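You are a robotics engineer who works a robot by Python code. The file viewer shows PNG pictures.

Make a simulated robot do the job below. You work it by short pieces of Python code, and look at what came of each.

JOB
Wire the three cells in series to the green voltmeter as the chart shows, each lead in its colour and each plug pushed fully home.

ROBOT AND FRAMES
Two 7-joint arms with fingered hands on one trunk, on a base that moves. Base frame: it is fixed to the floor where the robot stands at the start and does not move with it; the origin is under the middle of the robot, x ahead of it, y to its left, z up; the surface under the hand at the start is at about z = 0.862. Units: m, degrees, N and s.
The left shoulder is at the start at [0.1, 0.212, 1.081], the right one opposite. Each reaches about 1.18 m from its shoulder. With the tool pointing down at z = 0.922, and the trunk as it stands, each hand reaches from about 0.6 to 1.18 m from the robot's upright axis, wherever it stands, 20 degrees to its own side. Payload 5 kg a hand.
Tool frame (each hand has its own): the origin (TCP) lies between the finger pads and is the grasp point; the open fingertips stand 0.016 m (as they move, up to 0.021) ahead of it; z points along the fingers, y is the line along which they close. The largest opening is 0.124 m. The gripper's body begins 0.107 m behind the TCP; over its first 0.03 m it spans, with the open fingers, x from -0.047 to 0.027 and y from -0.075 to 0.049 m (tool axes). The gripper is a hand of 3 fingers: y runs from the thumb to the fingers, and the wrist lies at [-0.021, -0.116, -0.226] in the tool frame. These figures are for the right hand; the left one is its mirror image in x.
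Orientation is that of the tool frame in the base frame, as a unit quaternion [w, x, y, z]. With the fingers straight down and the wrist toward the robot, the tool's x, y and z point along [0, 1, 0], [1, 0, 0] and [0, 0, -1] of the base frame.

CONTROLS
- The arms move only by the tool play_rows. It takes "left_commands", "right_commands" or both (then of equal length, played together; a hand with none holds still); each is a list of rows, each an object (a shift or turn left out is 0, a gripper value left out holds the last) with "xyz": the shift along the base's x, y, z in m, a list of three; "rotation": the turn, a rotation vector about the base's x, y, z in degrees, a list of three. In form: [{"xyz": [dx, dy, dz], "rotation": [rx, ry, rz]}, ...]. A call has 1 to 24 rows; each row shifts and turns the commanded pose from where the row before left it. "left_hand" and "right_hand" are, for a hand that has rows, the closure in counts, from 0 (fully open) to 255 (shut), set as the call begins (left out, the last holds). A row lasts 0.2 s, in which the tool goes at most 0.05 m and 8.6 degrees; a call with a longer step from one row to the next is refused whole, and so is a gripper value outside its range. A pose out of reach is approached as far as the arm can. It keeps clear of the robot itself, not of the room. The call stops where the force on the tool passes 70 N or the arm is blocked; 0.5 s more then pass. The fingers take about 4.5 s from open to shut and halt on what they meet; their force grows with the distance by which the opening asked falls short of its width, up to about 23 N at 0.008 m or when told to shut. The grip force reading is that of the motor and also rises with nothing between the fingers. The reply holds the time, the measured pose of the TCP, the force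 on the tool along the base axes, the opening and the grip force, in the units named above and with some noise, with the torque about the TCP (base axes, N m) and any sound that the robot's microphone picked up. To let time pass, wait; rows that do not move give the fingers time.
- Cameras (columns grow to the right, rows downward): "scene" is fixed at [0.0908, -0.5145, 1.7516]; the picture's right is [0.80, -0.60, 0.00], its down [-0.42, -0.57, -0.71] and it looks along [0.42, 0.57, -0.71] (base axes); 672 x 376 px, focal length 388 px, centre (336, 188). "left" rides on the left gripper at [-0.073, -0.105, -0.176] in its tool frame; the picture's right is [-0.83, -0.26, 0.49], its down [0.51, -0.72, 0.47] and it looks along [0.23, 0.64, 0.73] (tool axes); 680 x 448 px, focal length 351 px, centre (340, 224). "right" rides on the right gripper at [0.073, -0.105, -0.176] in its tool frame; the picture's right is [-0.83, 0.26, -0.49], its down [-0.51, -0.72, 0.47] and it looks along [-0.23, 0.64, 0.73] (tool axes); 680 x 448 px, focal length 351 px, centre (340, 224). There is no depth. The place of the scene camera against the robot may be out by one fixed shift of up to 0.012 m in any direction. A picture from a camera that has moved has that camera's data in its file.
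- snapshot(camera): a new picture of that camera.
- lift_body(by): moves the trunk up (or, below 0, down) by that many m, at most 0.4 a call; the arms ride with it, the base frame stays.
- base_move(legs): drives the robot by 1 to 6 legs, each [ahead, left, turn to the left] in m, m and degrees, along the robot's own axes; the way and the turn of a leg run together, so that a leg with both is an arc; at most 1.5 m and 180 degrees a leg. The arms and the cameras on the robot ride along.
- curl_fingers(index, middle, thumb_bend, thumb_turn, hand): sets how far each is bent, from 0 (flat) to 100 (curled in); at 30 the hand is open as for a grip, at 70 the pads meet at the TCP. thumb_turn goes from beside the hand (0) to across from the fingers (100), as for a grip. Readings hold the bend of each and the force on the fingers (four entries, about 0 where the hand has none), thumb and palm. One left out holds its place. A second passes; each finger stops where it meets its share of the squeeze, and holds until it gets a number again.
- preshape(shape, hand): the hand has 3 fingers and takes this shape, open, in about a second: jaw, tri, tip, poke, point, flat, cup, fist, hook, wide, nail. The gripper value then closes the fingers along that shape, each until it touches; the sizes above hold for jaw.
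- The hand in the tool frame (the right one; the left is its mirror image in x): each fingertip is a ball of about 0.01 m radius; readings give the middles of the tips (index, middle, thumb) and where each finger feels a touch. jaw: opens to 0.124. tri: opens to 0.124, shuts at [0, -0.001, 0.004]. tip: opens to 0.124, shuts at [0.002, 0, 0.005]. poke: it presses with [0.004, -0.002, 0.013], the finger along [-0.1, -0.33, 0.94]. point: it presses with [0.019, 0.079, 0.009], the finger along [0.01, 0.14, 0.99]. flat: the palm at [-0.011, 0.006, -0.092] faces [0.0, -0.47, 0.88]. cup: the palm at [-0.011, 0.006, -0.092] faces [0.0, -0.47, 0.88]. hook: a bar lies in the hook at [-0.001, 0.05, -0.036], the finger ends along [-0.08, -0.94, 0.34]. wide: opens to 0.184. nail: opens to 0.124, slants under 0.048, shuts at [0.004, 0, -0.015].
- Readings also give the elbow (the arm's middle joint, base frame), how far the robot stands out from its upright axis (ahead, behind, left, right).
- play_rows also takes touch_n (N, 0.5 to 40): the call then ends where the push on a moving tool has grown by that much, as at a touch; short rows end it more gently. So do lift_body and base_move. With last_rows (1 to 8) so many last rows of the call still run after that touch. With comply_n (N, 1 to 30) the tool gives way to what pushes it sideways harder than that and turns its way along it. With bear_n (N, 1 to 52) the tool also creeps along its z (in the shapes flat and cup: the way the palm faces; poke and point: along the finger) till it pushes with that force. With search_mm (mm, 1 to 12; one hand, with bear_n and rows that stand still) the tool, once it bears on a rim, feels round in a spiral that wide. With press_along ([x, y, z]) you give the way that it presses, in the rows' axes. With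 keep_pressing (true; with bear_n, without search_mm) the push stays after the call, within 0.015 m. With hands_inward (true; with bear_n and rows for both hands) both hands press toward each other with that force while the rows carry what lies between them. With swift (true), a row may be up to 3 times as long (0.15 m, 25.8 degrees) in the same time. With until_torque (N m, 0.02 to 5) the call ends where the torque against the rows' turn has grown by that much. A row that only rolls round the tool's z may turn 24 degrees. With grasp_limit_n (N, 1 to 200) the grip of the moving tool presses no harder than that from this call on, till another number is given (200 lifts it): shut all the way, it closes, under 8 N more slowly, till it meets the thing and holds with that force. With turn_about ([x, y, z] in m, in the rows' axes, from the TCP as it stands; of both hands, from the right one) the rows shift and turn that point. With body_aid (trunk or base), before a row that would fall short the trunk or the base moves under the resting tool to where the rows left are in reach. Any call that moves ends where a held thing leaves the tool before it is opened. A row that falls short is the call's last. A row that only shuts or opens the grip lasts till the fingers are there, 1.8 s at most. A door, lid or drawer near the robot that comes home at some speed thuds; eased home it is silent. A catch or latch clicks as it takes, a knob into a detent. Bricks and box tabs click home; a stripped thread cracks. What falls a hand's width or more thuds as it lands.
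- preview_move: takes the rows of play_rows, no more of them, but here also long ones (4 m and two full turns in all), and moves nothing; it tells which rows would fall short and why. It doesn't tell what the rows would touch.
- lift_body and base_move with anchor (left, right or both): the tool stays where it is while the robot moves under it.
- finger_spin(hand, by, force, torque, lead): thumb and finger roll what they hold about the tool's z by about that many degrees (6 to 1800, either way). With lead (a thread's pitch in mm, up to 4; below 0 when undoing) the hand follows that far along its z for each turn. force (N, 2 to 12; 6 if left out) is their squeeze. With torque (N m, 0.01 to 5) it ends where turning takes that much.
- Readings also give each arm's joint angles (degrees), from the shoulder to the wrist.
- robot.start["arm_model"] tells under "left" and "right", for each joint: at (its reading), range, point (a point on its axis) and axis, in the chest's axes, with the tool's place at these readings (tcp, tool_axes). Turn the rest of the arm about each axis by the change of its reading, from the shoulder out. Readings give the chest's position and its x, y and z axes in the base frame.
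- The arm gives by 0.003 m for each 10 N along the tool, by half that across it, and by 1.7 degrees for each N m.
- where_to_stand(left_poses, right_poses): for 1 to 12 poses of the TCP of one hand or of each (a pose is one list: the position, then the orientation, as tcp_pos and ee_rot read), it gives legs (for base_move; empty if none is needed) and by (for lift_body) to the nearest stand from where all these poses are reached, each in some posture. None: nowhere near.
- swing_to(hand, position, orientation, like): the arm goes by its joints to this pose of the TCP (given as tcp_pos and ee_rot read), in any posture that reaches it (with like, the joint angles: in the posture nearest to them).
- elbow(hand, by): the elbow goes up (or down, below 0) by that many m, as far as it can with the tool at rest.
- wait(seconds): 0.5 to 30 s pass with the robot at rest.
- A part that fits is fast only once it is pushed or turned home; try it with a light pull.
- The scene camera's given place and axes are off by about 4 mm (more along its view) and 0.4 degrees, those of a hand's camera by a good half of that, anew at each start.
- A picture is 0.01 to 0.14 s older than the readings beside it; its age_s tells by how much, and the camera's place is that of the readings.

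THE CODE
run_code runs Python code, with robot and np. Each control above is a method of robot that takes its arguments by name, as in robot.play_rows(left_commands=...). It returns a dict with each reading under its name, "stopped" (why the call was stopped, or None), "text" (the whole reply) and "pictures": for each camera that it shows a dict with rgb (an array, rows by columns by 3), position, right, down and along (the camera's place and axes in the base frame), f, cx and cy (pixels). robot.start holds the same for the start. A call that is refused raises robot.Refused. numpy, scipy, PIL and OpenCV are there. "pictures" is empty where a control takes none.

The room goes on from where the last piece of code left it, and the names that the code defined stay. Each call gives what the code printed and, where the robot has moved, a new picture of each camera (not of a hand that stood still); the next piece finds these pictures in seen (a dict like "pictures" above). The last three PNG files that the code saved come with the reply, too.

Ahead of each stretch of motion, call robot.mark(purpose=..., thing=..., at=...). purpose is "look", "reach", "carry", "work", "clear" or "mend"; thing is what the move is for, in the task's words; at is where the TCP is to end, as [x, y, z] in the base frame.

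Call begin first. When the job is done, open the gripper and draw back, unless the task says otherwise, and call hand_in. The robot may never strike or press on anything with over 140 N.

Request:
begin()

```text
The code runs in /workdir/runs/start0.
time: 0.0
left_tcp_pos: [0.6349, 0.5814, 1.1989]
left_ee_rot: [0.0, 0.707, 0.707, 0.0]
left_contact_force: [-0.4, -0.2, 1.2]
left_moment: [0.0, 0.01, 0.04]
left_grip_width: 0.1234
left_finger_force: 0.2
left_shape: jaw
left_bend: [30.0, 30.0, 30.0, 97.0]
left_finger forces: [0.1, 0.0, 0.0, 0.0, 0.0, 0.0]
left_fingertips: [[-0.0089, 0.0704, 0.0038], [0.0162, 0.0709, 0.0046], [0.0, -0.0721, 0.0019]]
left_joint angles: [105.8, 66.8, -11.4, 96.2, 71.5, -113.9, 11.2]
left_elbow: [0.2931, 0.6488, 1.0457]
right_tcp_pos: [0.6919, -0.0114, 1.2232]
right_ee_rot: [0.001, 0.707, 0.708, 0.0]
right_contact_force: [0.0, 1.1, -1.0]
right_moment: [0.04, 0.02, 0.02]
right_grip_width: 0.1238
right_finger_force: 0.1
right_shape: jaw
right_bend: [30.0, 30.0, 30.0, 97.0]
right_finger forces: [0.0, 0.0, 0.1, 0.0, 0.1, 0.1]
right_fingertips: [[0.0096, 0.0714, 0.0046], [-0.0163, 0.072, 0.0052], [-0.0004, -0.0722, 0.0017]]
right_joint angles: [138.4, 25.6, -56.6, 103.3, 71.2, -115.2, 66.9]
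right_elbow: [0.5293, -0.3919, 1.1932]
trunk travel left (down, up): [-0.269, 0.294]
robot x, y, heading: [0.0002, -0.0024, -0.0]
stands out: [0.788, 0.298, 0.732, 0.48]
chest position: [0.0837, 0.0003, 1.0929]
chest axes: [[0.8045, 0.0, -0.5939], [0.0, 1.0, 0.0], [0.5939, 0.0, 0.8045]]
at 0 s; pictures: scene, right, left
```

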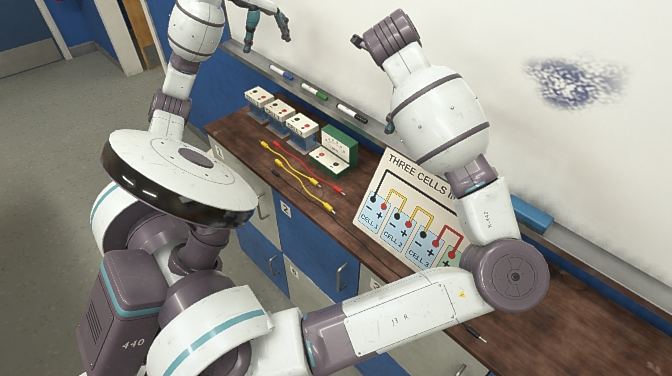

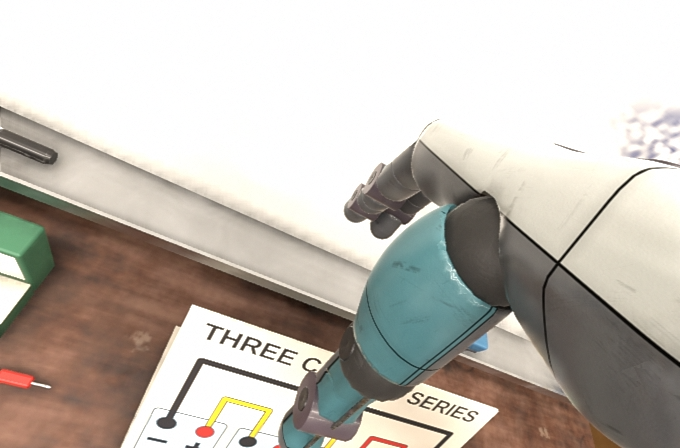

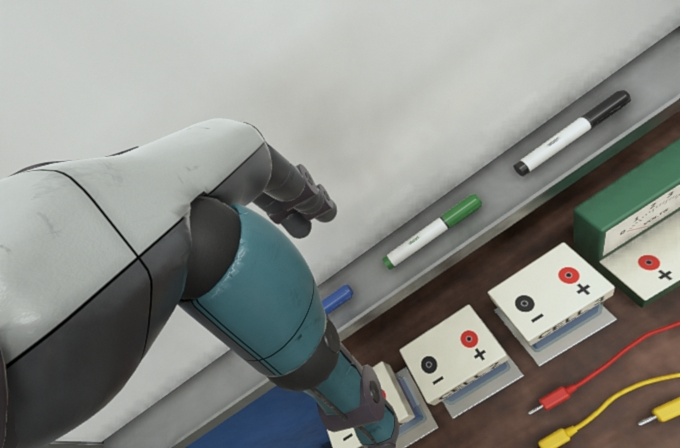

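```python
from PIL import Image
import cv2, json
S=robot.start
print(S.keys())
for k,p in S['pictures'].items():
    print(k,{a:(np.round(b,4).tolist() if a!='rgb' else b.shape) for a,b in p.items()})
def crop(p,x0,y0,x1,y1,s,name):
    im=p['rgb'] if isinstance(p,dict) else p
    im=Image.fromarray(np.asarray(im).astype(np.uint8)).crop((x0,y0,x1,y1))
    im=im.resize((int((x1-x0)*s),int((y1-y0)*s)),Image.BICUBIC); im.save(name)
crop(S['pictures']['scene'],220,70,380,230,7,'a.png')
crop(S['pictures']['scene'],340,130,520,376,5,'b.png')
crop(S['pictures']['left'],320,120,680,448,3,'c.png')
print(json.dumps(S['arm_model'],default=lambda o: np.round(o,4).tolist()))
```

```text
dict_keys(['stopped', 'text', 'time', 'left_tcp_pos', 'left_ee_rot', 'left_contact_force', 'left_moment', 'left_grip_width', 'left_finger_force', 'left_shape', 'left_bend', 'left_finger forces', 'left_fingertips', 'left_joint angles', 'left_elbow', 'right_tcp_pos', 'right_ee_rot', 'right_contact_force', 'right_moment', 'right_grip_width', 'right_finger_force', 'right_shape', 'right_bend', 'right_finger forces', 'right_fingertips', 'right_joint angles', 'right_elbow', 'trunk travel left (down, up)', 'robot x, y, heading', 'stands out', 'chest position', 'chest axes', 'pictures', 'arm_model'])
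scene {'position': [0.0908, -0.5145, 1.7516], 'right': [0.8024, -0.5968, 0.0], 'down': [-0.423, -0.5687, -0.7054], 'along': [0.421, 0.566, -0.7088], 'f': 388.2, 'cx': 336.0, 'cy': 188.0, 'age_s': 0.026, 'rgb': (376, 672, 3)}
right {'position': [0.5865, 0.0602, 1.3987], 'right': [0.2604, -0.8308, 0.492], 'down': [-0.7219, -0.5058, -0.4722], 'along': [0.6411, -0.2322, -0.7315], 'f': 350.7, 'cx': 340.0, 'cy': 224.0, 'age_s': 0.052, 'rgb': (448, 680, 3)}
left {'position': [0.5299, 0.5104, 1.3755], 'right': [-0.2617, -0.8289, -0.4944], 'down': [-0.7208, 0.5085, -0.471], 'along': [0.6418, 0.2331, -0.7306], 'f': 350.7, 'cx': 340.0, 'cy': 224.0, 'age_s': 0.038, 'rgb': (448, 680, 3)}
{"left": {"at": [105.8, 66.82, -11.41, 96.23, 71.49, -113.89, 11.18], "range": [[-66.0, 170.0], [-23.0, 147.0], [-147.0, 147.0], [2.0, 144.0], [-164.0, 164.0], [-115.0, 115.0], [-172.0, 172.0]], "point": [[0.02, 0.1279, 0.0], [0.02, 0.2117, 0.0], [0.0744, 0.3437, 0.0154], [0.1979, 0.6487, 0.0869], [0.1924, 0.6562, 0.2324], [0.1526, 0.6029, 0.5253], [0.2053, 0.6029, 0.5096]], "axis": [[0.0, -1.0, 0.0], [-0.2723, 0.0, 0.9622], [-0.3788, -0.9192, -0.1072], [0.9209, -0.3859, 0.055], [0.1325, 0.1772, -0.9752], [-0.0553, -0.981, -0.1858], [-0.9585, 0.0, 0.2851]], "slides": [false, false, false, false, false, false, false], "tcp": [0.3797, 0.5816, 0.4126], "tool_axes": [[0.0, 1.0, 0.0], [0.8045, 0.0, 0.5939], [0.5939, 0.0, -0.8045]]}, "right": {"at": [138.37, 25.56, -56.58, 103.34, 71.18, -115.17, 66.85], "range": [[-66.0, 170.0], [-23.0, 147.0], [-147.0, 147.0], [2.0, 144.0], [-164.0, 164.0], [-115.0, 115.0], [-172.0, 172.0]], "point": [[0.02, -0.128, 0.0], [0.02, -0.2117, 0.0], [0.106, -0.2737, 0.0968], [0.3005, -0.3911, 0.3454], [0.2767, -0.2823, 0.4395], [0.1848, -0.0325, 0.5784], [0.2375, -0.0325, 0.5627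]], "axis": [[0.0, -1.0, 0.0], [0.7475, 0.0, -0.6643], [0.5993, -0.4315, 0.6743], [-0.7817, -0.4969, 0.3768], [-0.3061, 0.8322, 0.4623], [0.2621, -0.3932, 0.8813], [0.9585, 0.0, -0.2851]], "slides": [false, false, false, false, false, false, false], "tcp": [0.4119, -0.0111, 0.4657], "tool_axes": [[0.0, 1.0, 0.0001], [0.8045, -0.0001, 0.5939], [0.5939, 0.0, -0.8045]]}}
at 0 s; pictures: a.png, b.png, c.png
```

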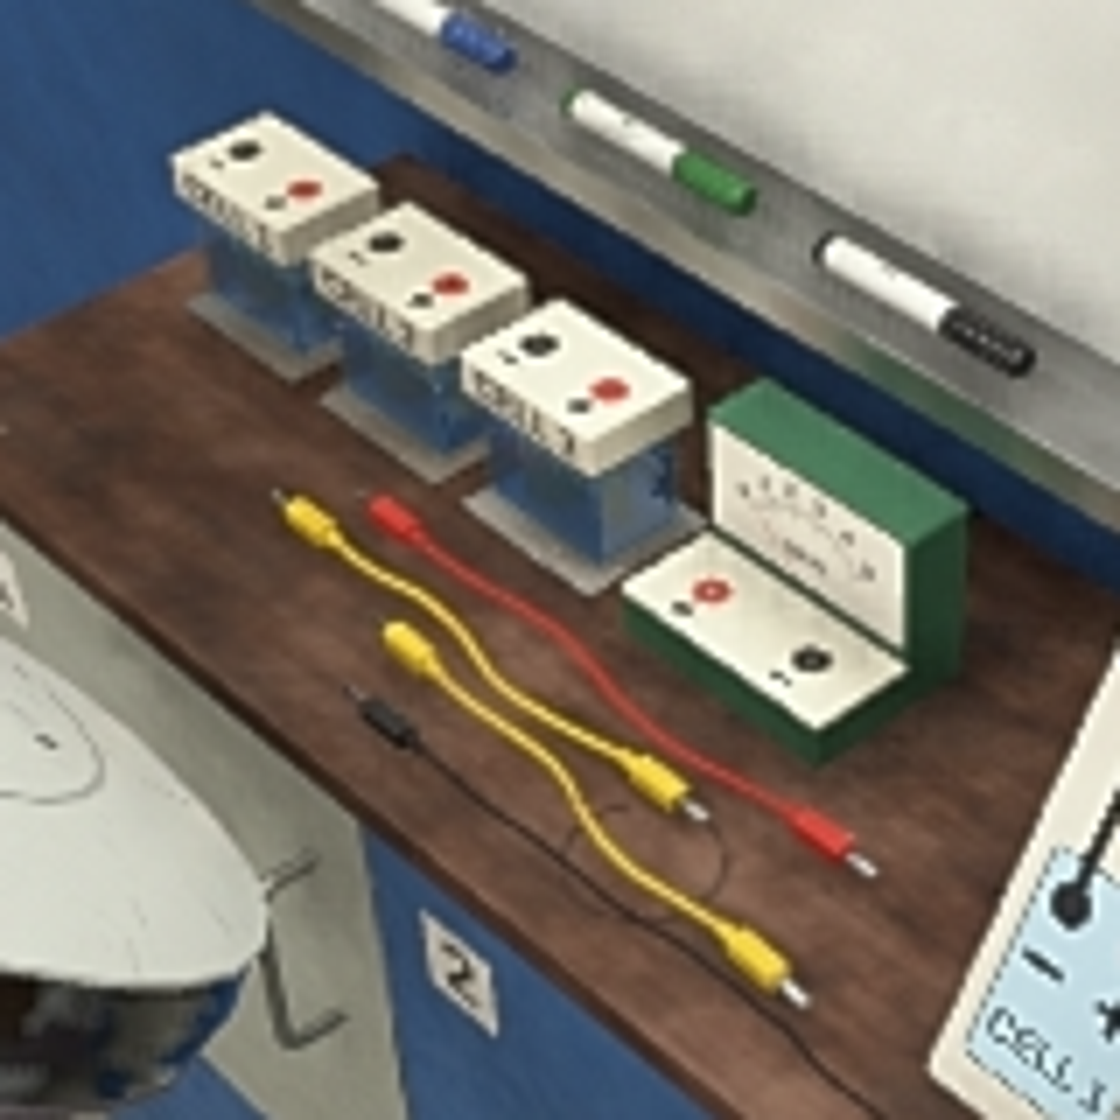

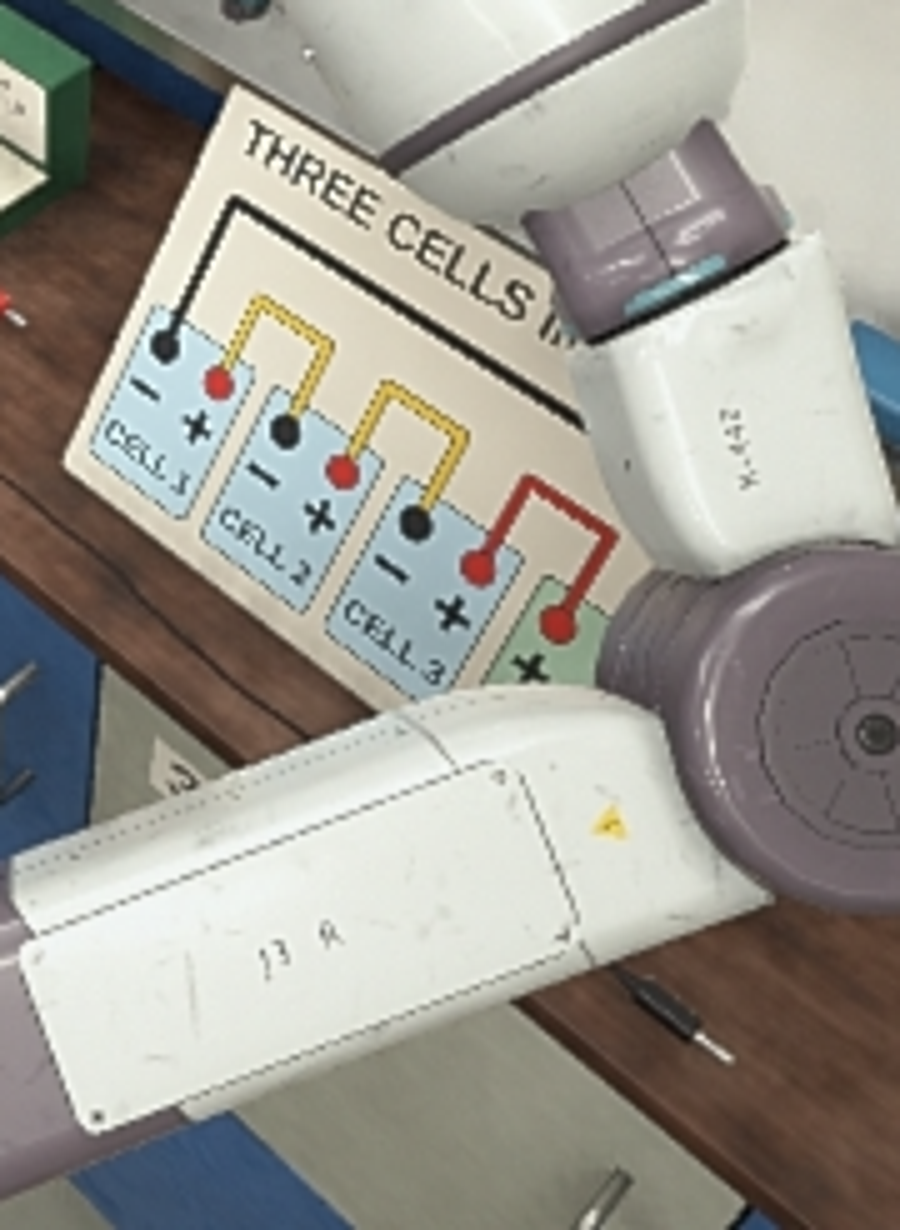

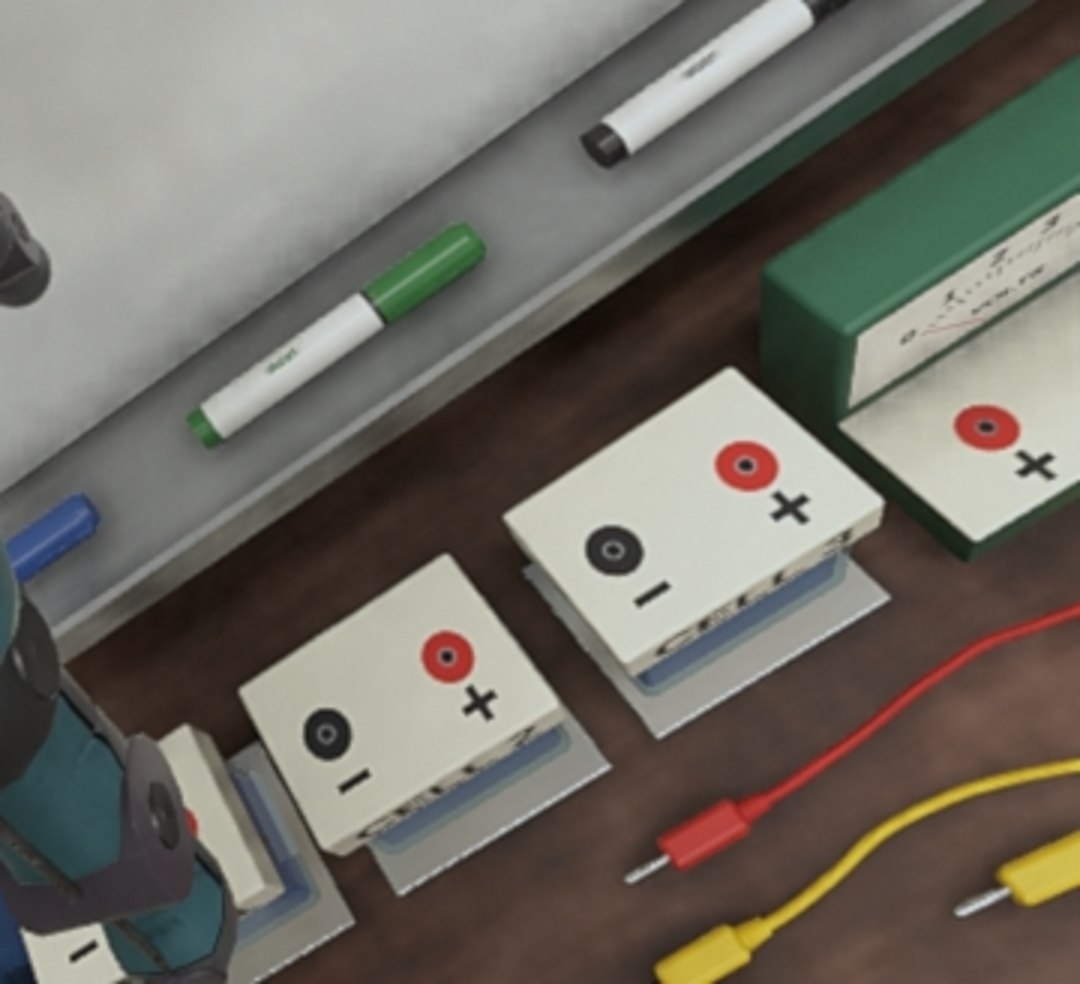

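```python
from scipy.spatial.transform import Rotation as Rot
np.set_printoptions(precision=4,suppress=True,linewidth=150)
A=np.array
def ray(p,u,v):
    d=A(p['along'])+A(p['right'])*(u-p['cx'])/p['f']+A(p['down'])*(v-p['cy'])/p['f']
    return A(p['position']),d/np.linalg.norm(d)
def onz(p,u,v,z):
    o,d=ray(p,u,v); return o+d*(z-o[2])/d[2]
def proj(p,X):
    d=A(X)-A(p['position']); z=d@A(p['along'])
    return A([p['cx']+p['f']*(d@A(p['right']))/z,p['cy']+p['f']*(d@A(p['down']))/z]).T
def tri(*obs):
    M=np.zeros((3,3));b=np.zeros(3)
    for p,u,v in obs:
        o,d=ray(p,u,v);P=np.eye(3)-np.outer(d,d);M+=P;b+=P@o
    X=np.linalg.solve(M,b)
    return X,[np.round(proj(p,X)-A([u,v]),1) for p,u,v in obs]
def avg(cam,n=8):
    ps=[robot.snapshot(camera=cam)['pictures'][cam] for i in range(n)]
    p=dict(ps[-1]); p['rgb']=np.mean([q['rgb'].astype(float) for q in ps],0).round().astype(np.uint8)
    for k in ['position','right','down','along']: p[k]=np.mean([q[k] for q in ps],0)
    return p
sc0=avg('scene');l0=avg('left');r0=avg('right')
s=lambda x,y:(sc0,220+x/7,70+y/7)
l=lambda x,y:(l0,320+x/3,120+y/3)
for n,a,b in [('c2-',s(386,243),l(326,733)),('c2+',s(451,285),l(447,657)),('c3-',s(540,345),l(613,550)),('c3+',s(609,389),l(746,465)),('m+',s(711,591),l(986,427)),
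  ('redplug',s(394,516),l(705,835)),('yplug',s(310,521),l(703,960)),('base3 corner',s(590,597),l(889,598)),('base3 c2',s(464,510),l(660,738)),('mtop',s(709,412),l(850,333)),('mtopback',s(765,379),l(765,268)),
  ('green end',s(570,100),l(200,427)),('green cap',s(745,200),l(475,240)),('c3 back r',s(690,385),l(733,367)),('c3 back l',s(560,298),l(504,517))]:
    print(n,*tri(a,b))
crop(sc0,220,70,380,230,7,'a.png');crop(l0,480,300,680,448,6,'c.png');crop(r0,0,200,500,448,2.5,'b.png')
```

```text
c2- [0.644  0.6023 0.955 ] [array([ 0.4, -0.1]), array([0.2, 1.5])]
c2+ [0.6505 0.5481 0.9554] [array([ 0.3, -0.1]), array([0.2, 1.1])]
c3- [0.6595 0.4772 0.9545] [array([ 0.3, -0.2]), array([0.4, 1.2])]
c3+ [0.6655 0.4236 0.9562] [array([ 0.3, -0.2]), array([0.5, 1.2])]
m+ [0.6618 0.3345 0.8888] [array([ 0.3, -0.1]), array([0.4, 1. ])]
redplug [0.5782 0.5018 0.8677] [array([ 0.3, -0.1]), array([0.2, 1. ])]
yplug [0.543  0.5263 0.8656] [array([ 0.5, -0.1]), array([0.3, 1.8])]
base3 corner [0.628  0.3945 0.8609] [array([ 0.2, -0.1]), array([0.2, 0.6])]
base3 c2 [0.6156 0.4961 0.8575] [array([ 0.2, -0. ]), array([0.2, 0.6])]
mtop [0.6883 0.3704 0.9639] [array([ 0.3, -0.2]), array([0.5, 1.1])]
mtopback [0.7248 0.3752 0.9646] [array([ 0.2, -0.1]), array([0.3, 0.7])]
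green end [0.7548 0.5878 1.0089] [array([ 0.6, -0.5]), array([0.8, 2.3])]
green cap [0.7723 0.4573 1.0059] [array([ 0.1, -0.1]), array([0.2, 0.5])]
c3 back r [0.7004 0.4045 0.9546] [array([ 0.3, -0.2]), array([0.4, 0.9])]
c3 back l [0.688  0.5034 0.9565] [array([ 0.2, -0.1]), array([0.2, 0.7])]
at 0 s; pictures: a.png, c.png, b.png
```

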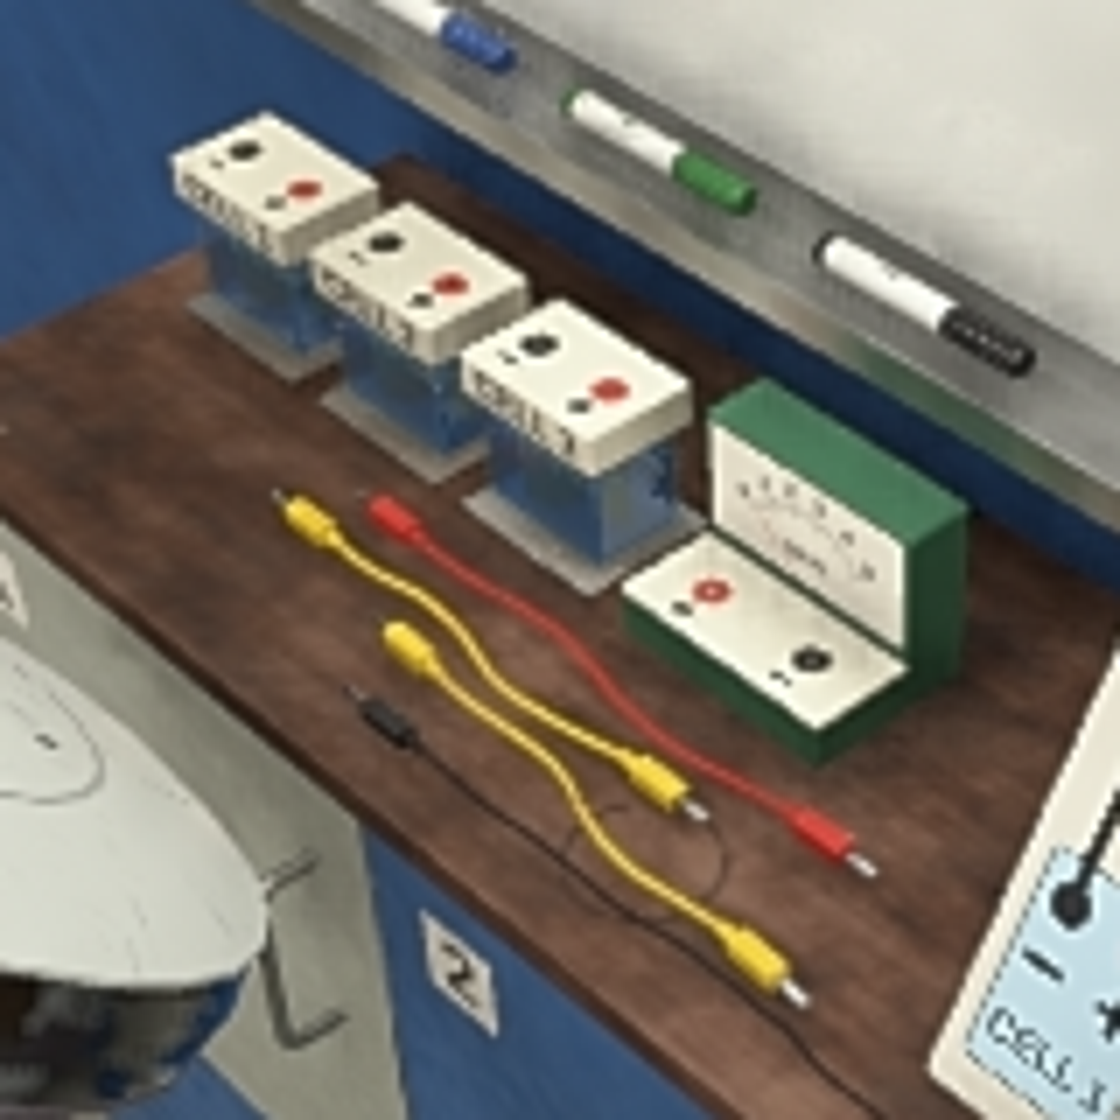

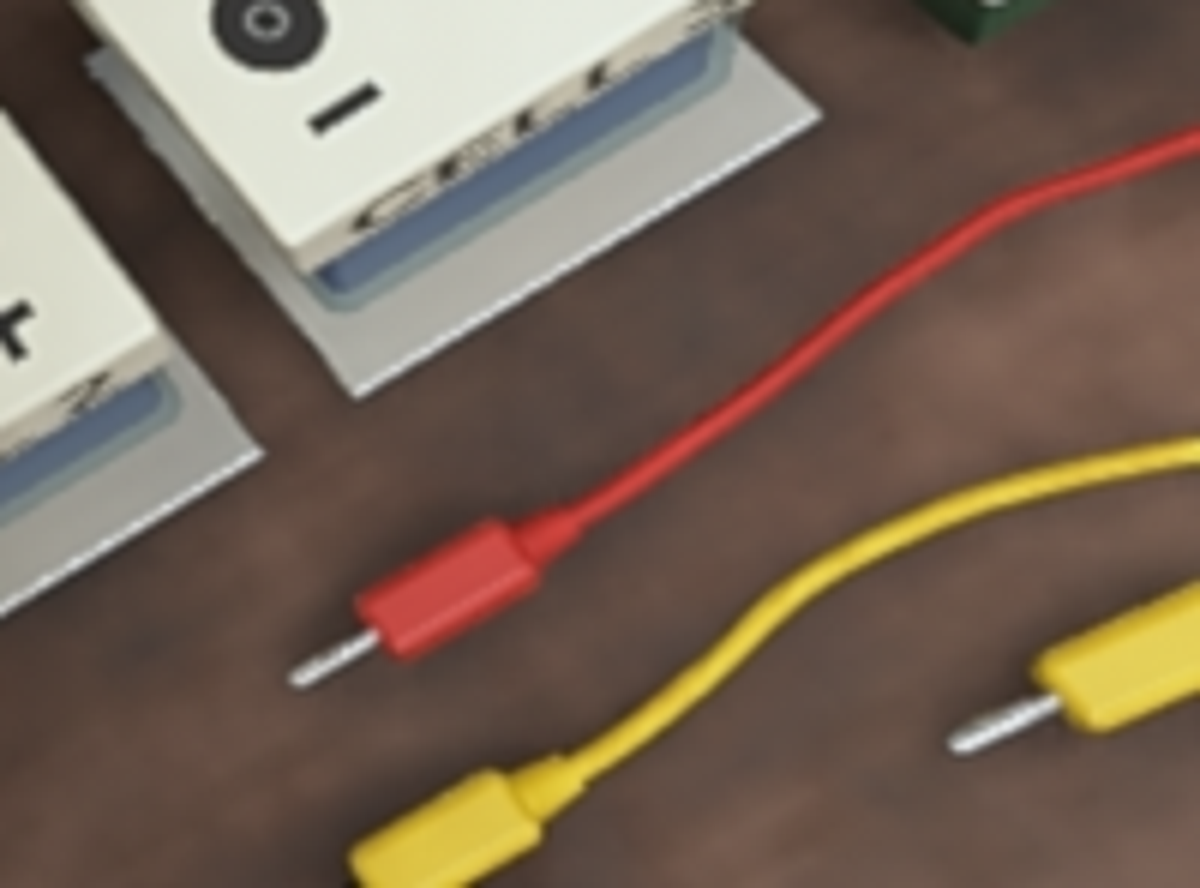

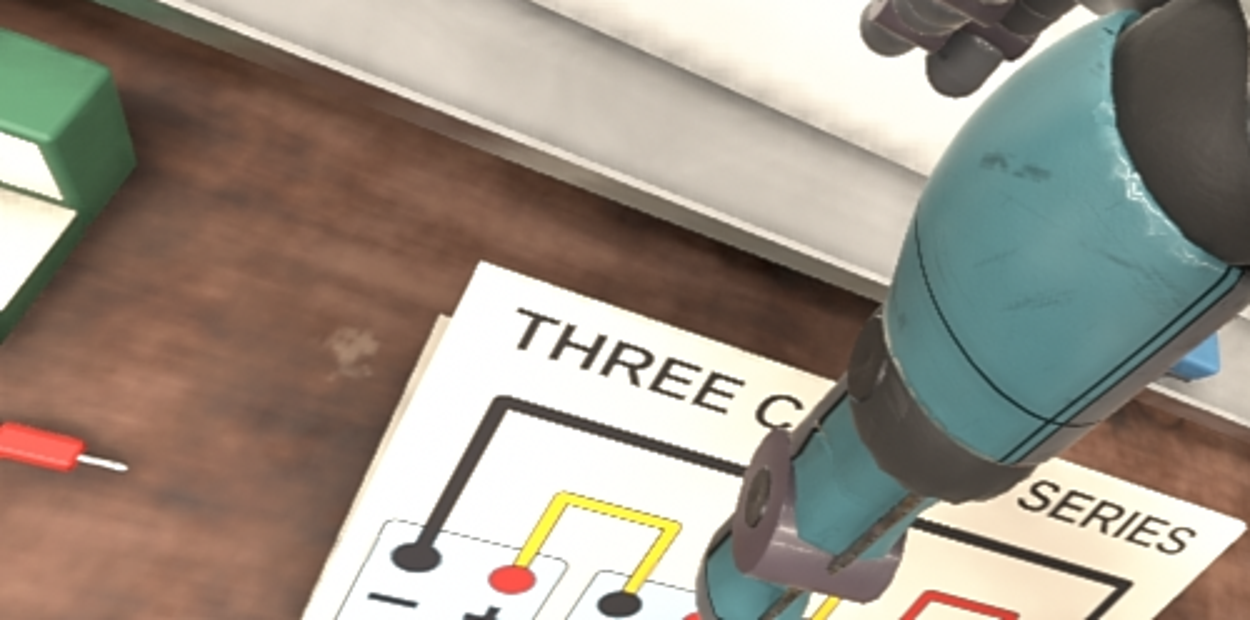

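```python
from PIL import ImageDraw
def ortho(p,z,xr,yr,res,name,grid=0.05):
    xs=np.arange(xr[1],xr[0],-res); ys=np.arange(yr[1],yr[0],-res)
    X,Y=np.meshgrid(xs,ys,indexing='ij')
    P=np.stack([X,Y,np.full_like(X,z)],-1).reshape(-1,3)
    uv=proj(p,P).reshape(X.shape+(2,)).astype(np.float32)
    im=cv2.remap(np.asarray(p['rgb']).astype(np.uint8),uv[...,0]-0.5,uv[...,1]-0.5,cv2.INTER_CUBIC)
    raw=im.copy()
    im=Image.fromarray(im);d=ImageDraw.Draw(im,'RGBA')
    if grid:
        for x in np.arange(np.ceil(xr[0]/grid)*grid,xr[1],grid):
            r=(xr[1]-x)/res; d.line([(0,r),(im.width,r)],fill=(0,255,255,70)); d.text((2,r),'%.3f'%x,fill=(0,255,255,255))
        for y in np.arange(np.ceil(yr[0]/grid)*grid,yr[1],grid):
            c=(yr[1]-y)/res; d.line([(c,0),(c,im.height)],fill=(0,255,255,70)); d.text((c+2,2),'%.3f'%y,fill=(0,255,255,255))
    if name: im.save(name)
    return raw
ortho(sc0,0.866,(0.35,0.9),(-0.45,0.85),0.0008,'a.png')
ortho(l0,0.866,(0.45,0.8),(0.25,0.75),0.0004,'b.png')
ortho(sc0,1.005,(0.55,0.95),(-0.45,0.95),0.001,'c.png')
for n,a,z in [('c1-',s(246,150),.955),('c1+',s(304,189),.955),('m-',s(812,659),.889)]: print(n,onz(*a,z))
```

```text
c1- [0.6272 0.7279 0.955 ]
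c1+ [0.6334 0.6741 0.955 ]
m- [0.6702 0.2645 0.889 ]
at 0 s; pictures: a.png, b.png, c.png
```

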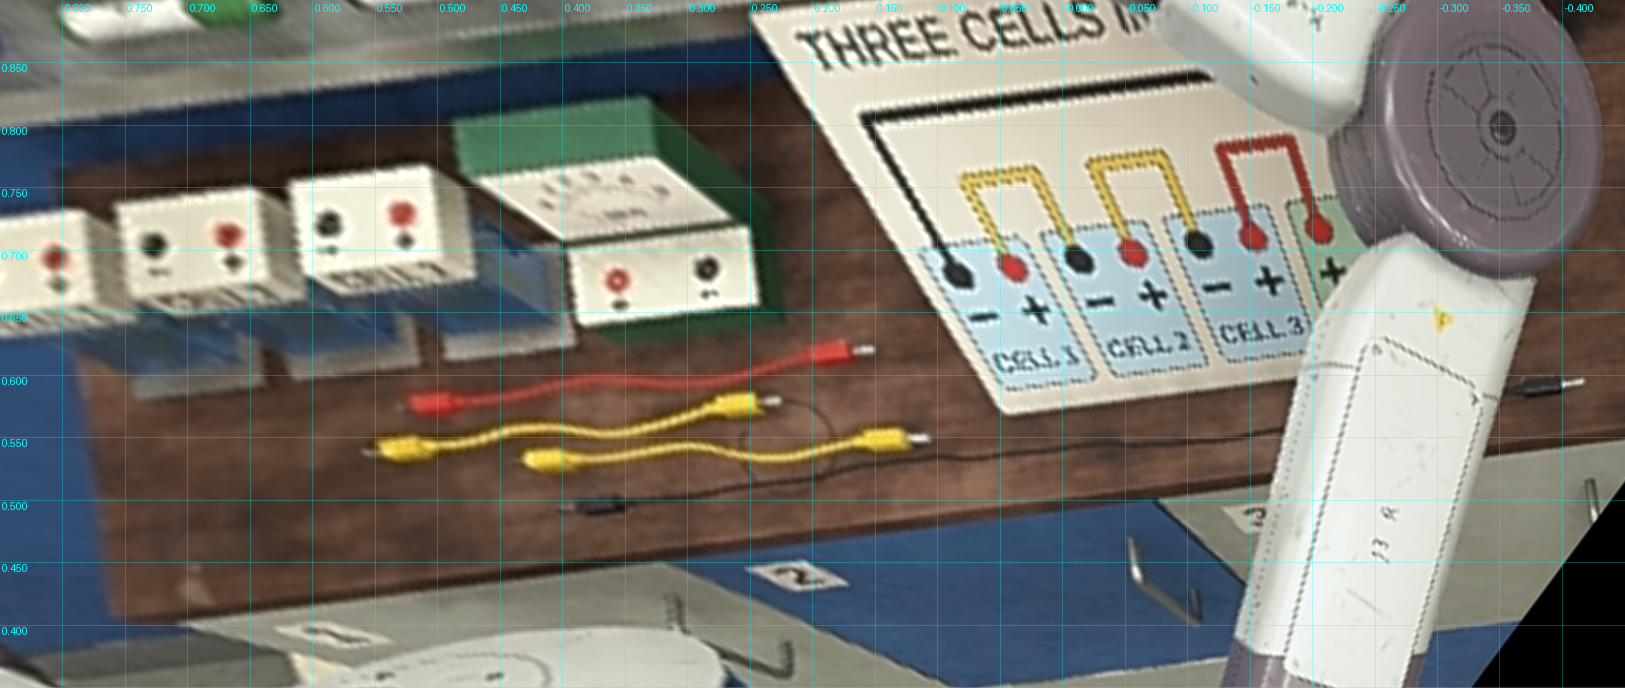

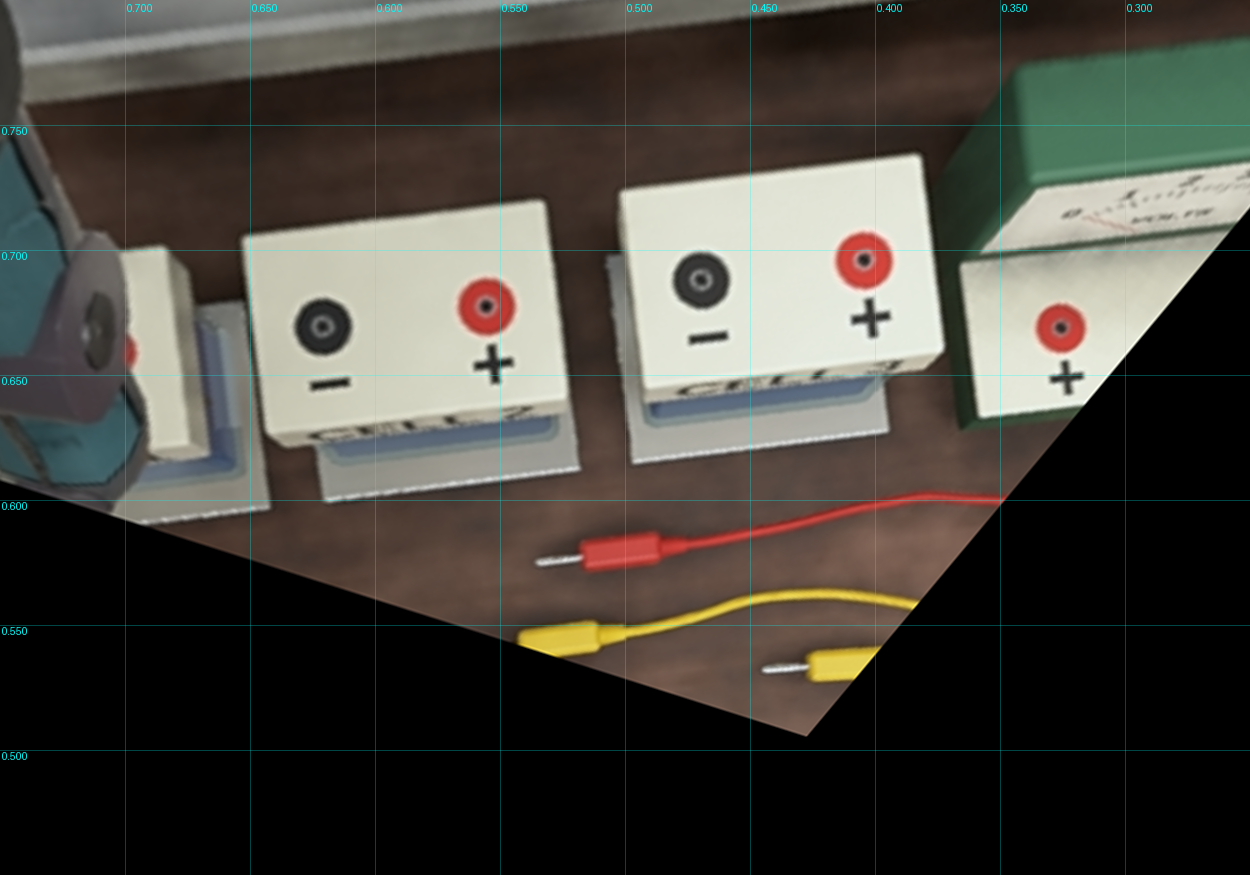

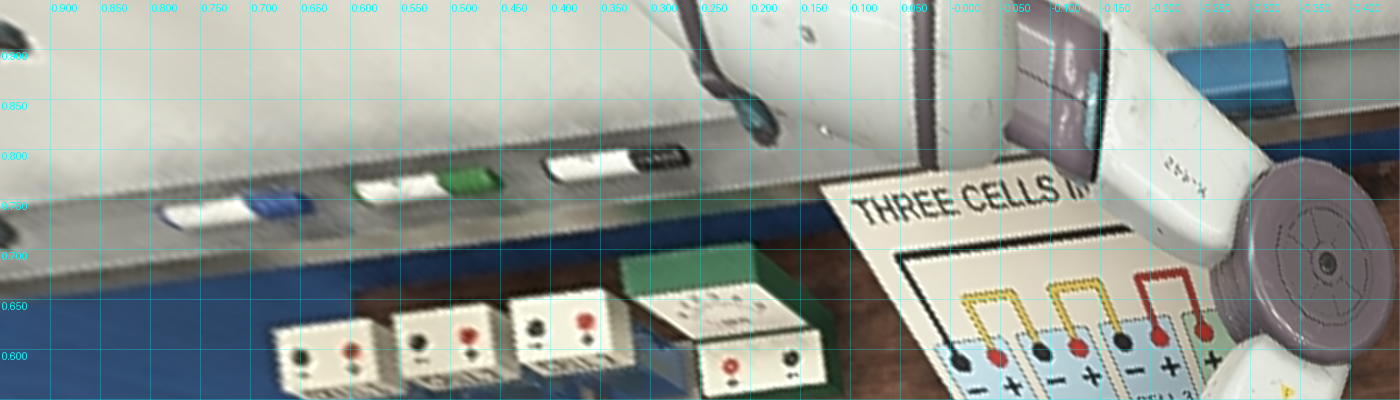

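```python
crop(sc0,215,0,315,70,12,'a.png');crop(l0,220,110,370,260,6,'b.png');crop(r0,320,110,470,260,6,'c.png')
AM=S['arm_model']
def fk(hand,q,chest_p,chest_R,full=False):
    m=AM[hand]; R=np.eye(3);t=np.zeros(3);pts=[];axs=[]
    for i in range(7):
        a=A(m['axis'][i]);a=a/np.linalg.norm(a);p=A(m['point'][i])
        pts.append(R@p+t);axs.append(R@a)
        Ri=Rot.from_rotvec(a*np.radians(q[i]-m['at'][i])).as_matrix()
        t=t+R@(p-Ri@p);R=R@Ri
    P=chest_p+chest_R@(R@A(m['tcp'])+t);RR=chest_R@R@A(m['tool_axes']).T
    if full: return P,RR,A([chest_p+chest_R@p for p in pts]),A([chest_R@a for a in axs])
    return P,RR
cp=A(S['chest position']);cR=A(S['chest axes']).T
for h in ['left','right']:
    print(*fk(h,S[h+'_joint angles'],cp,cR,True),sep='\n')
th=np.radians(7.17);U=A([np.cos(th),np.sin(th),0]);V=A([-np.sin(th),np.cos(th),0]);Z=A([0,0,1.])
T=np.stack([U,V,Z],1)
for uv in [(0,376),(0,200),(0,80),(60,376),(130,75),(200,200)]: print(uv,onz(sc0,*uv,0))
print([m for m in dir(robot) if not m.startswith('_')])
```

```text
[0.6343 0.5819 1.1993]
[[-0.0001  0.9999 -0.0002]
 [ 1.      0.0001 -0.0009]
 [-0.0009 -0.0002 -0.9999]]
[[0.0998 0.1282 1.081 ]
 [0.0998 0.212  1.081 ]
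 [0.1527 0.344  1.0611]
 [0.2947 0.6489 1.0452]
 [0.3767 0.6565 1.1655]
 [0.5186 0.6034 1.4248]
 [0.5517 0.6033 1.3809]]
[[ 0.     -1.      0.    ]
 [ 0.3524  0.      0.9358]
 [-0.3687 -0.9191  0.1388]
 [ 0.7735 -0.3862 -0.5025]
 [-0.4726  0.1767 -0.8633]
 [-0.155  -0.9811 -0.116 ]
 [-0.6016  0.0006  0.7988]]
[ 0.6919 -0.0114  1.2231]
[[ 0.0021  0.9999 -0.0005]
 [ 1.     -0.0022  0.0003]
 [ 0.0004 -0.0005 -0.9999]]
[[ 0.0998 -0.1277  1.081 ]
 [ 0.0998 -0.2114  1.081 ]
 [ 0.2264 -0.2735  1.1079]
 [ 0.5304 -0.3911  1.1925]
 [ 0.5673 -0.2824  1.2823]
 [ 0.5762 -0.0326  1.4487]
 [ 0.6092 -0.0326  1.4048]]
[[ 0.     -1.      0.    ]
 [ 0.2073  0.     -0.9782]
 [ 0.8822 -0.4321  0.1869]
 [-0.4058 -0.4965  0.7673]
 [ 0.0294  0.8321  0.5538]
 [ 0.734  -0.3941  0.5531]
 [ 0.6014 -0.001  -0.7989]]
(0, 376) [-0.7069  0.8314 -0.    ]
(0, 200) [-0.5963  2.0387  0.    ]
(0, 80) [-0.4417  3.7257  0.    ]
(60, 376) [-0.5001  0.6776  0.    ]
(130, 75) [0.5025 3.1324 0.    ]
(200, 200) [0.3948 1.3016 0.    ]
['Refused', 'start']
at 0 s; pictures: a.png, b.png, c.png
```

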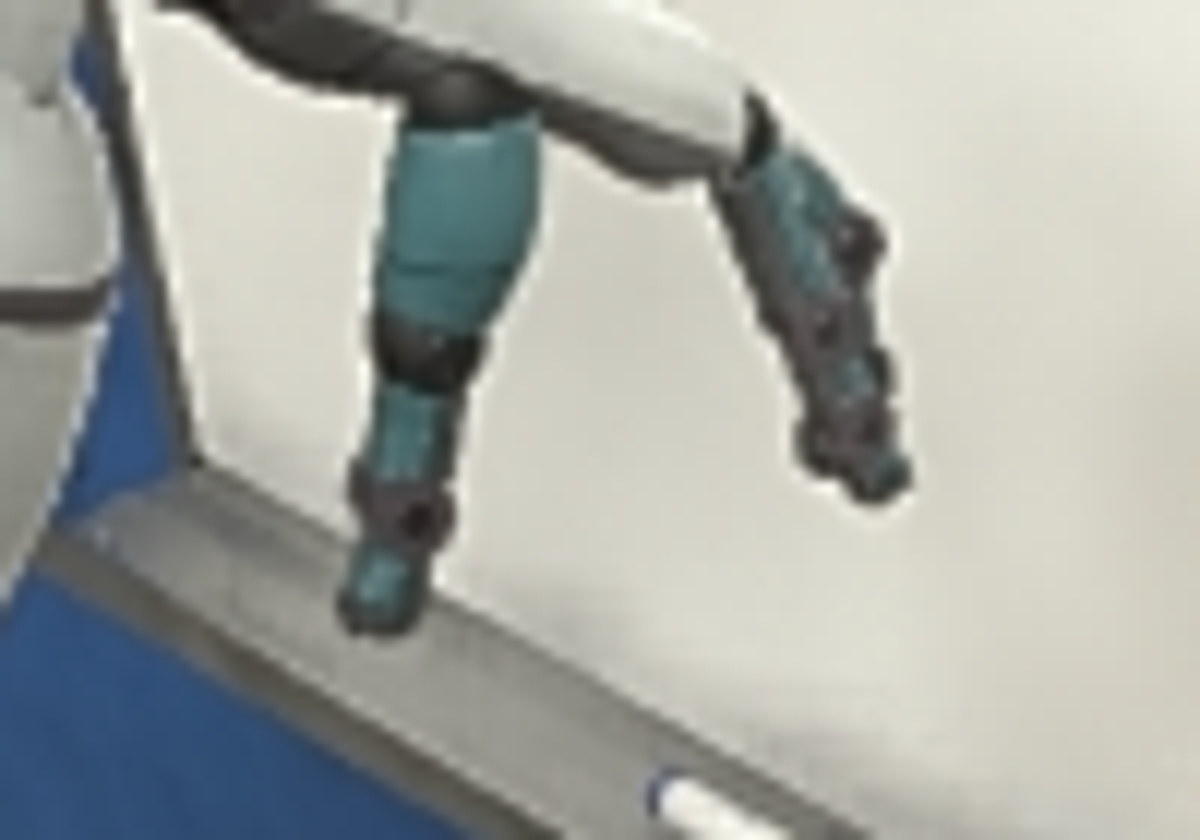

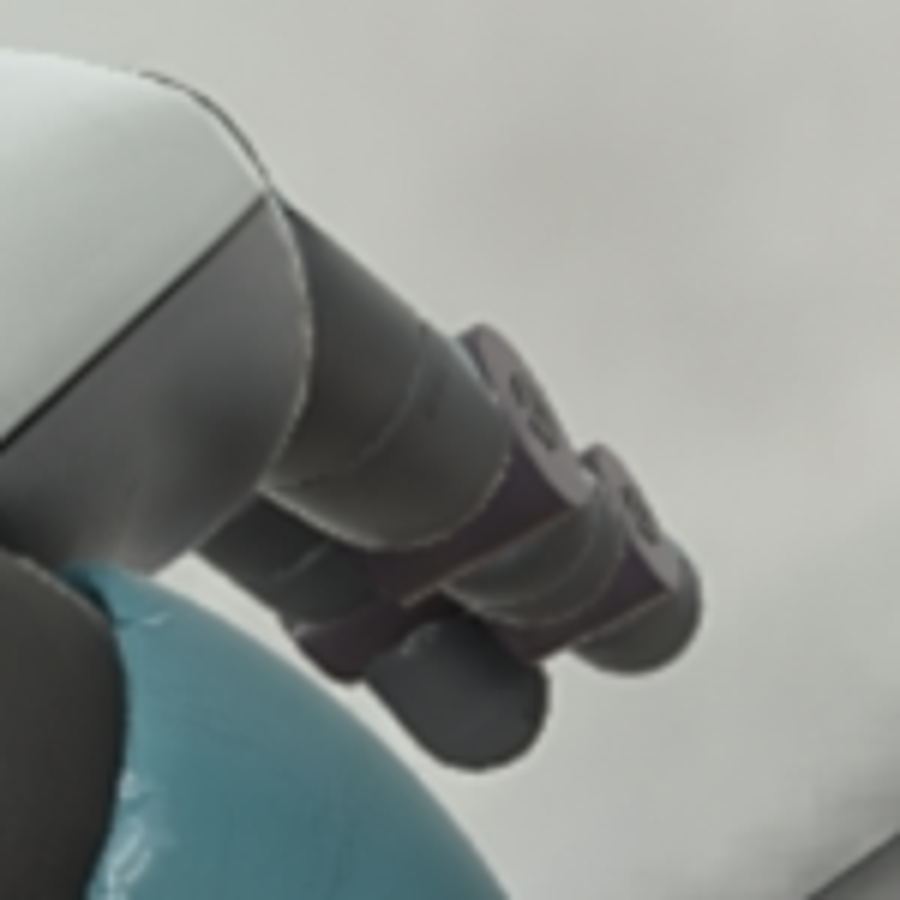

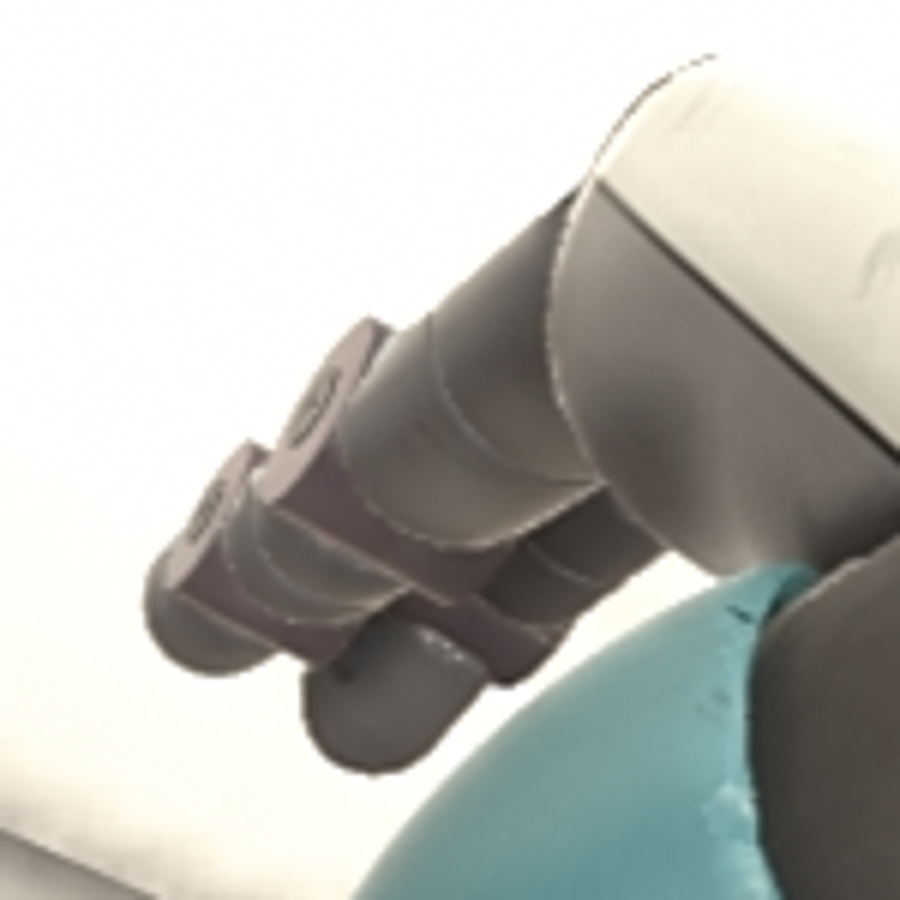

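```python
from scipy.optimize import least_squares
R0=np.stack([V,U,-Z],1)
def rv(a,d): return Rot.from_rotvec(A(a,float)*np.radians(d)).as_matrix()
SG={'left':1,'right':-1}
def ori(h,lean,yaw=0):  # lean>0: wrist outward ; yaw>0: outward side swings toward the robot
    return rv(Z,SG[h]*yaw)@rv(U,-SG[h]*lean)@R0
def W(u,v,z): return T@A([u,v,z])
def chest(ub,vb,head=7.17,dz=0):
    Rz=rv(Z,head); return W(ub,vb,0)+Rz@(cp+A([0,0,dz])),Rz@cR
RNG=A(AM['left']['range'])
def ik(h,P,R,ch,q0,w=0.002):
    mid=RNG.mean(1);half=(RNG[:,1]-RNG[:,0])/2
    def f(q):
        p,r=fk(h,q,*ch)
        return np.r_[(p-P)*10,Rot.from_matrix(r@R.T).as_rotvec()*2,w*10*((q-mid)/half)**3]
    s_=least_squares(f,np.clip(q0,RNG[:,0]+1,RNG[:,1]-1),bounds=(RNG[:,0],RNG[:,1]),max_nfev=40,x_scale=50)
    return s_.x,np.linalg.norm(s_.fun[:6])
import time
t0=time.time()
for ub in [-0.1,-0.2,-0.3]:
    ch=chest(ub,0.38);print('ub',ub)
    q=A(S['left_joint angles'])
    for n,P,R in [('pick30',W(.6,.45,.875),ori('left',-30)),('pick45',W(.58,.34,.875),ori('left',-45)),('pick45b',W(.54,.31,.875),ori('left',-45)),('ins45,0',W(.713,.59,.975),ori('left',45,0)),('ins45,45',W(.713,.59,.975),ori('left',45,45)),('ins60,45',W(.713,.59,.975),ori('left',60,45)),('ins60,80',W(.713,.64,.975),ori('left',60,80)),('ins60,60 c3+',W(.713,.337,.975),ori('left',60,60)),('ins90,60',W(.713,.46,.975),ori('left',90,60))]:
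        q,e=ik('left',P,R,ch,q);pts=fk('left',q,*ch,True)[2]@T
        print('%-14s'%n,q.round(0),round(e,3),'elbow',pts[3].round(2),'wrist',pts[5].round(2))
print(time.time()-t0)
```

```text
ub -0.1
pick30         [ 142.   27. -107.  118.   59. -101.   78.] 0.0 elbow [0.43 0.78 1.19] wrist [0.48 0.36 1.08]
pick45         [ 149.    4. -116.  106.   71. -105.   82.] 0.0 elbow [0.45 0.59 1.25] wrist [0.46 0.2  1.05]
pick45b        [ 150.   -1. -115.  108.   75. -106.   87.] 0.0 elbow [0.44 0.55 1.26] wrist [0.42 0.17 1.05]
ins45,0        [114.  64. -69. 104.  92. -45.  53.] 0.0 elbow [0.24 1.01 1.04] wrist [0.6  0.76 1.12]
ins45,45       [108.  59. -63. 122.  39. -77. 121.] 0.0 elbow [0.26 0.99 1.01] wrist [0.51 0.63 1.12]
ins60,45       [ 81.  54. -36. 125.  26. -70. 120.] 0.0 elbow [0.23 0.97 0.89] wrist [0.49 0.65 1.07]
ins60,80       [  81.   39.  -36.  125.   -2. -106.  129.] 0.0 elbow [0.29 0.88 0.83] wrist [0.49 0.56 1.07]
ins60,60 c3+   [  82.    9.  -43.  117.  -15. -103.  117.] 0.001 elbow [0.36 0.64 0.77] wrist [0.48 0.34 1.07]
ins90,60       [ 56.   7. -21. 125. -29. -60. 120.] 0.0 elbow [0.19 0.64 0.64] wrist [0.46 0.47 0.95]
ub -0.2
pick30         [ 135.   26. -101.  103.   53.  -98.   66.] 0.001 elbow [0.34 0.77 1.14] wrist [0.48 0.36 1.08]
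pick45         [ 142.    5. -113.   92.   62. -103.   69.] 0.0 elbow [0.36 0.6  1.2 ] wrist [0.46 0.2  1.05]
pick45b        [ 145.    1. -114.   95.   66. -104.   74.] 0.0 elbow [0.36 0.57 1.22] wrist [0.42 0.17 1.05]
ins45,0        [112.  53. -63.  87.  94. -50.  43.] 0.0 elbow [0.21 0.95 1.02] wrist [0.6  0.76 1.12]
ins45,45       [106.  50. -58. 106.  38. -73. 111.] 0.0 elbow [0.22 0.94 0.98] wrist [0.51 0.63 1.12]
ins60,45       [ 88.  47. -39. 110.  27. -65. 113.] 0.0 elbow [0.19 0.92 0.89] wrist [0.49 0.65 1.07]
ins60,80       [ 78.  21. -21. 109. -15. -95. 111.] 0.002 elbow [0.23 0.75 0.77] wrist [0.49 0.56 1.07]
ins60,60 c3+   [ 83.   3. -35. 103. -17. -91. 111.] 0.0 elbow [0.27 0.6  0.77] wrist [0.48 0.34 1.07]
ins90,60       [ 64.   6. -20. 110. -27. -54. 122.] 0.0 elbow [0.15 0.63 0.68] wrist [0.46 0.47 0.95]
ub -0.3
pick30         [127.  22. -91.  86.  44. -95.  52.] 0.0 elbow [0.26 0.74 1.08] wrist [0.48 0.36 1.08]
pick45         [ 134.    4. -105.   75.   51. -101.   54.] 0.0 elbow [0.28 0.59 1.14] wrist [0.46 0.2  1.05]
pick45b        [ 137.    1. -109.   79.   56. -102.   60.] 0.0 elbow [0.27 0.57 1.16] wrist [0.42 0.17 1.05]
ins45,0        [116.  41. -63.  64.  98. -53.  30.] 0.001 elbow [0.18 0.88 1.02] wrist [0.6  0.76 1.12]
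ins45,45       [111.  42. -62.  88.  39. -66. 105.] 0.0 elbow [0.17 0.89 1.  ] wrist [0.51 0.63 1.12]
ins60,45       [ 95.  40. -44.  93.  28. -58. 108.] 0.0 elbow [0.14 0.88 0.9 ] wrist [0.49 0.65 1.07]
ins60,80       [ 86.  17. -23.  92. -15. -85. 113.] 0.0 elbow [0.17 0.72 0.81] wrist [0.49 0.56 1.07]
ins60,60 c3+   [ 93.   5. -39.  86. -10. -82. 117.] 0.0 elbow [0.21 0.61 0.84] wrist [0.48 0.34 1.07]
ins90,60       [ 73.   4. -19.  94. -27. -47. 125.] 0.0 elbow [0.11 0.62 0.72] wrist [0.46 0.47 0.95]
1.557424783706665
at 0 s; pictures: none, as the robot has not moved
```

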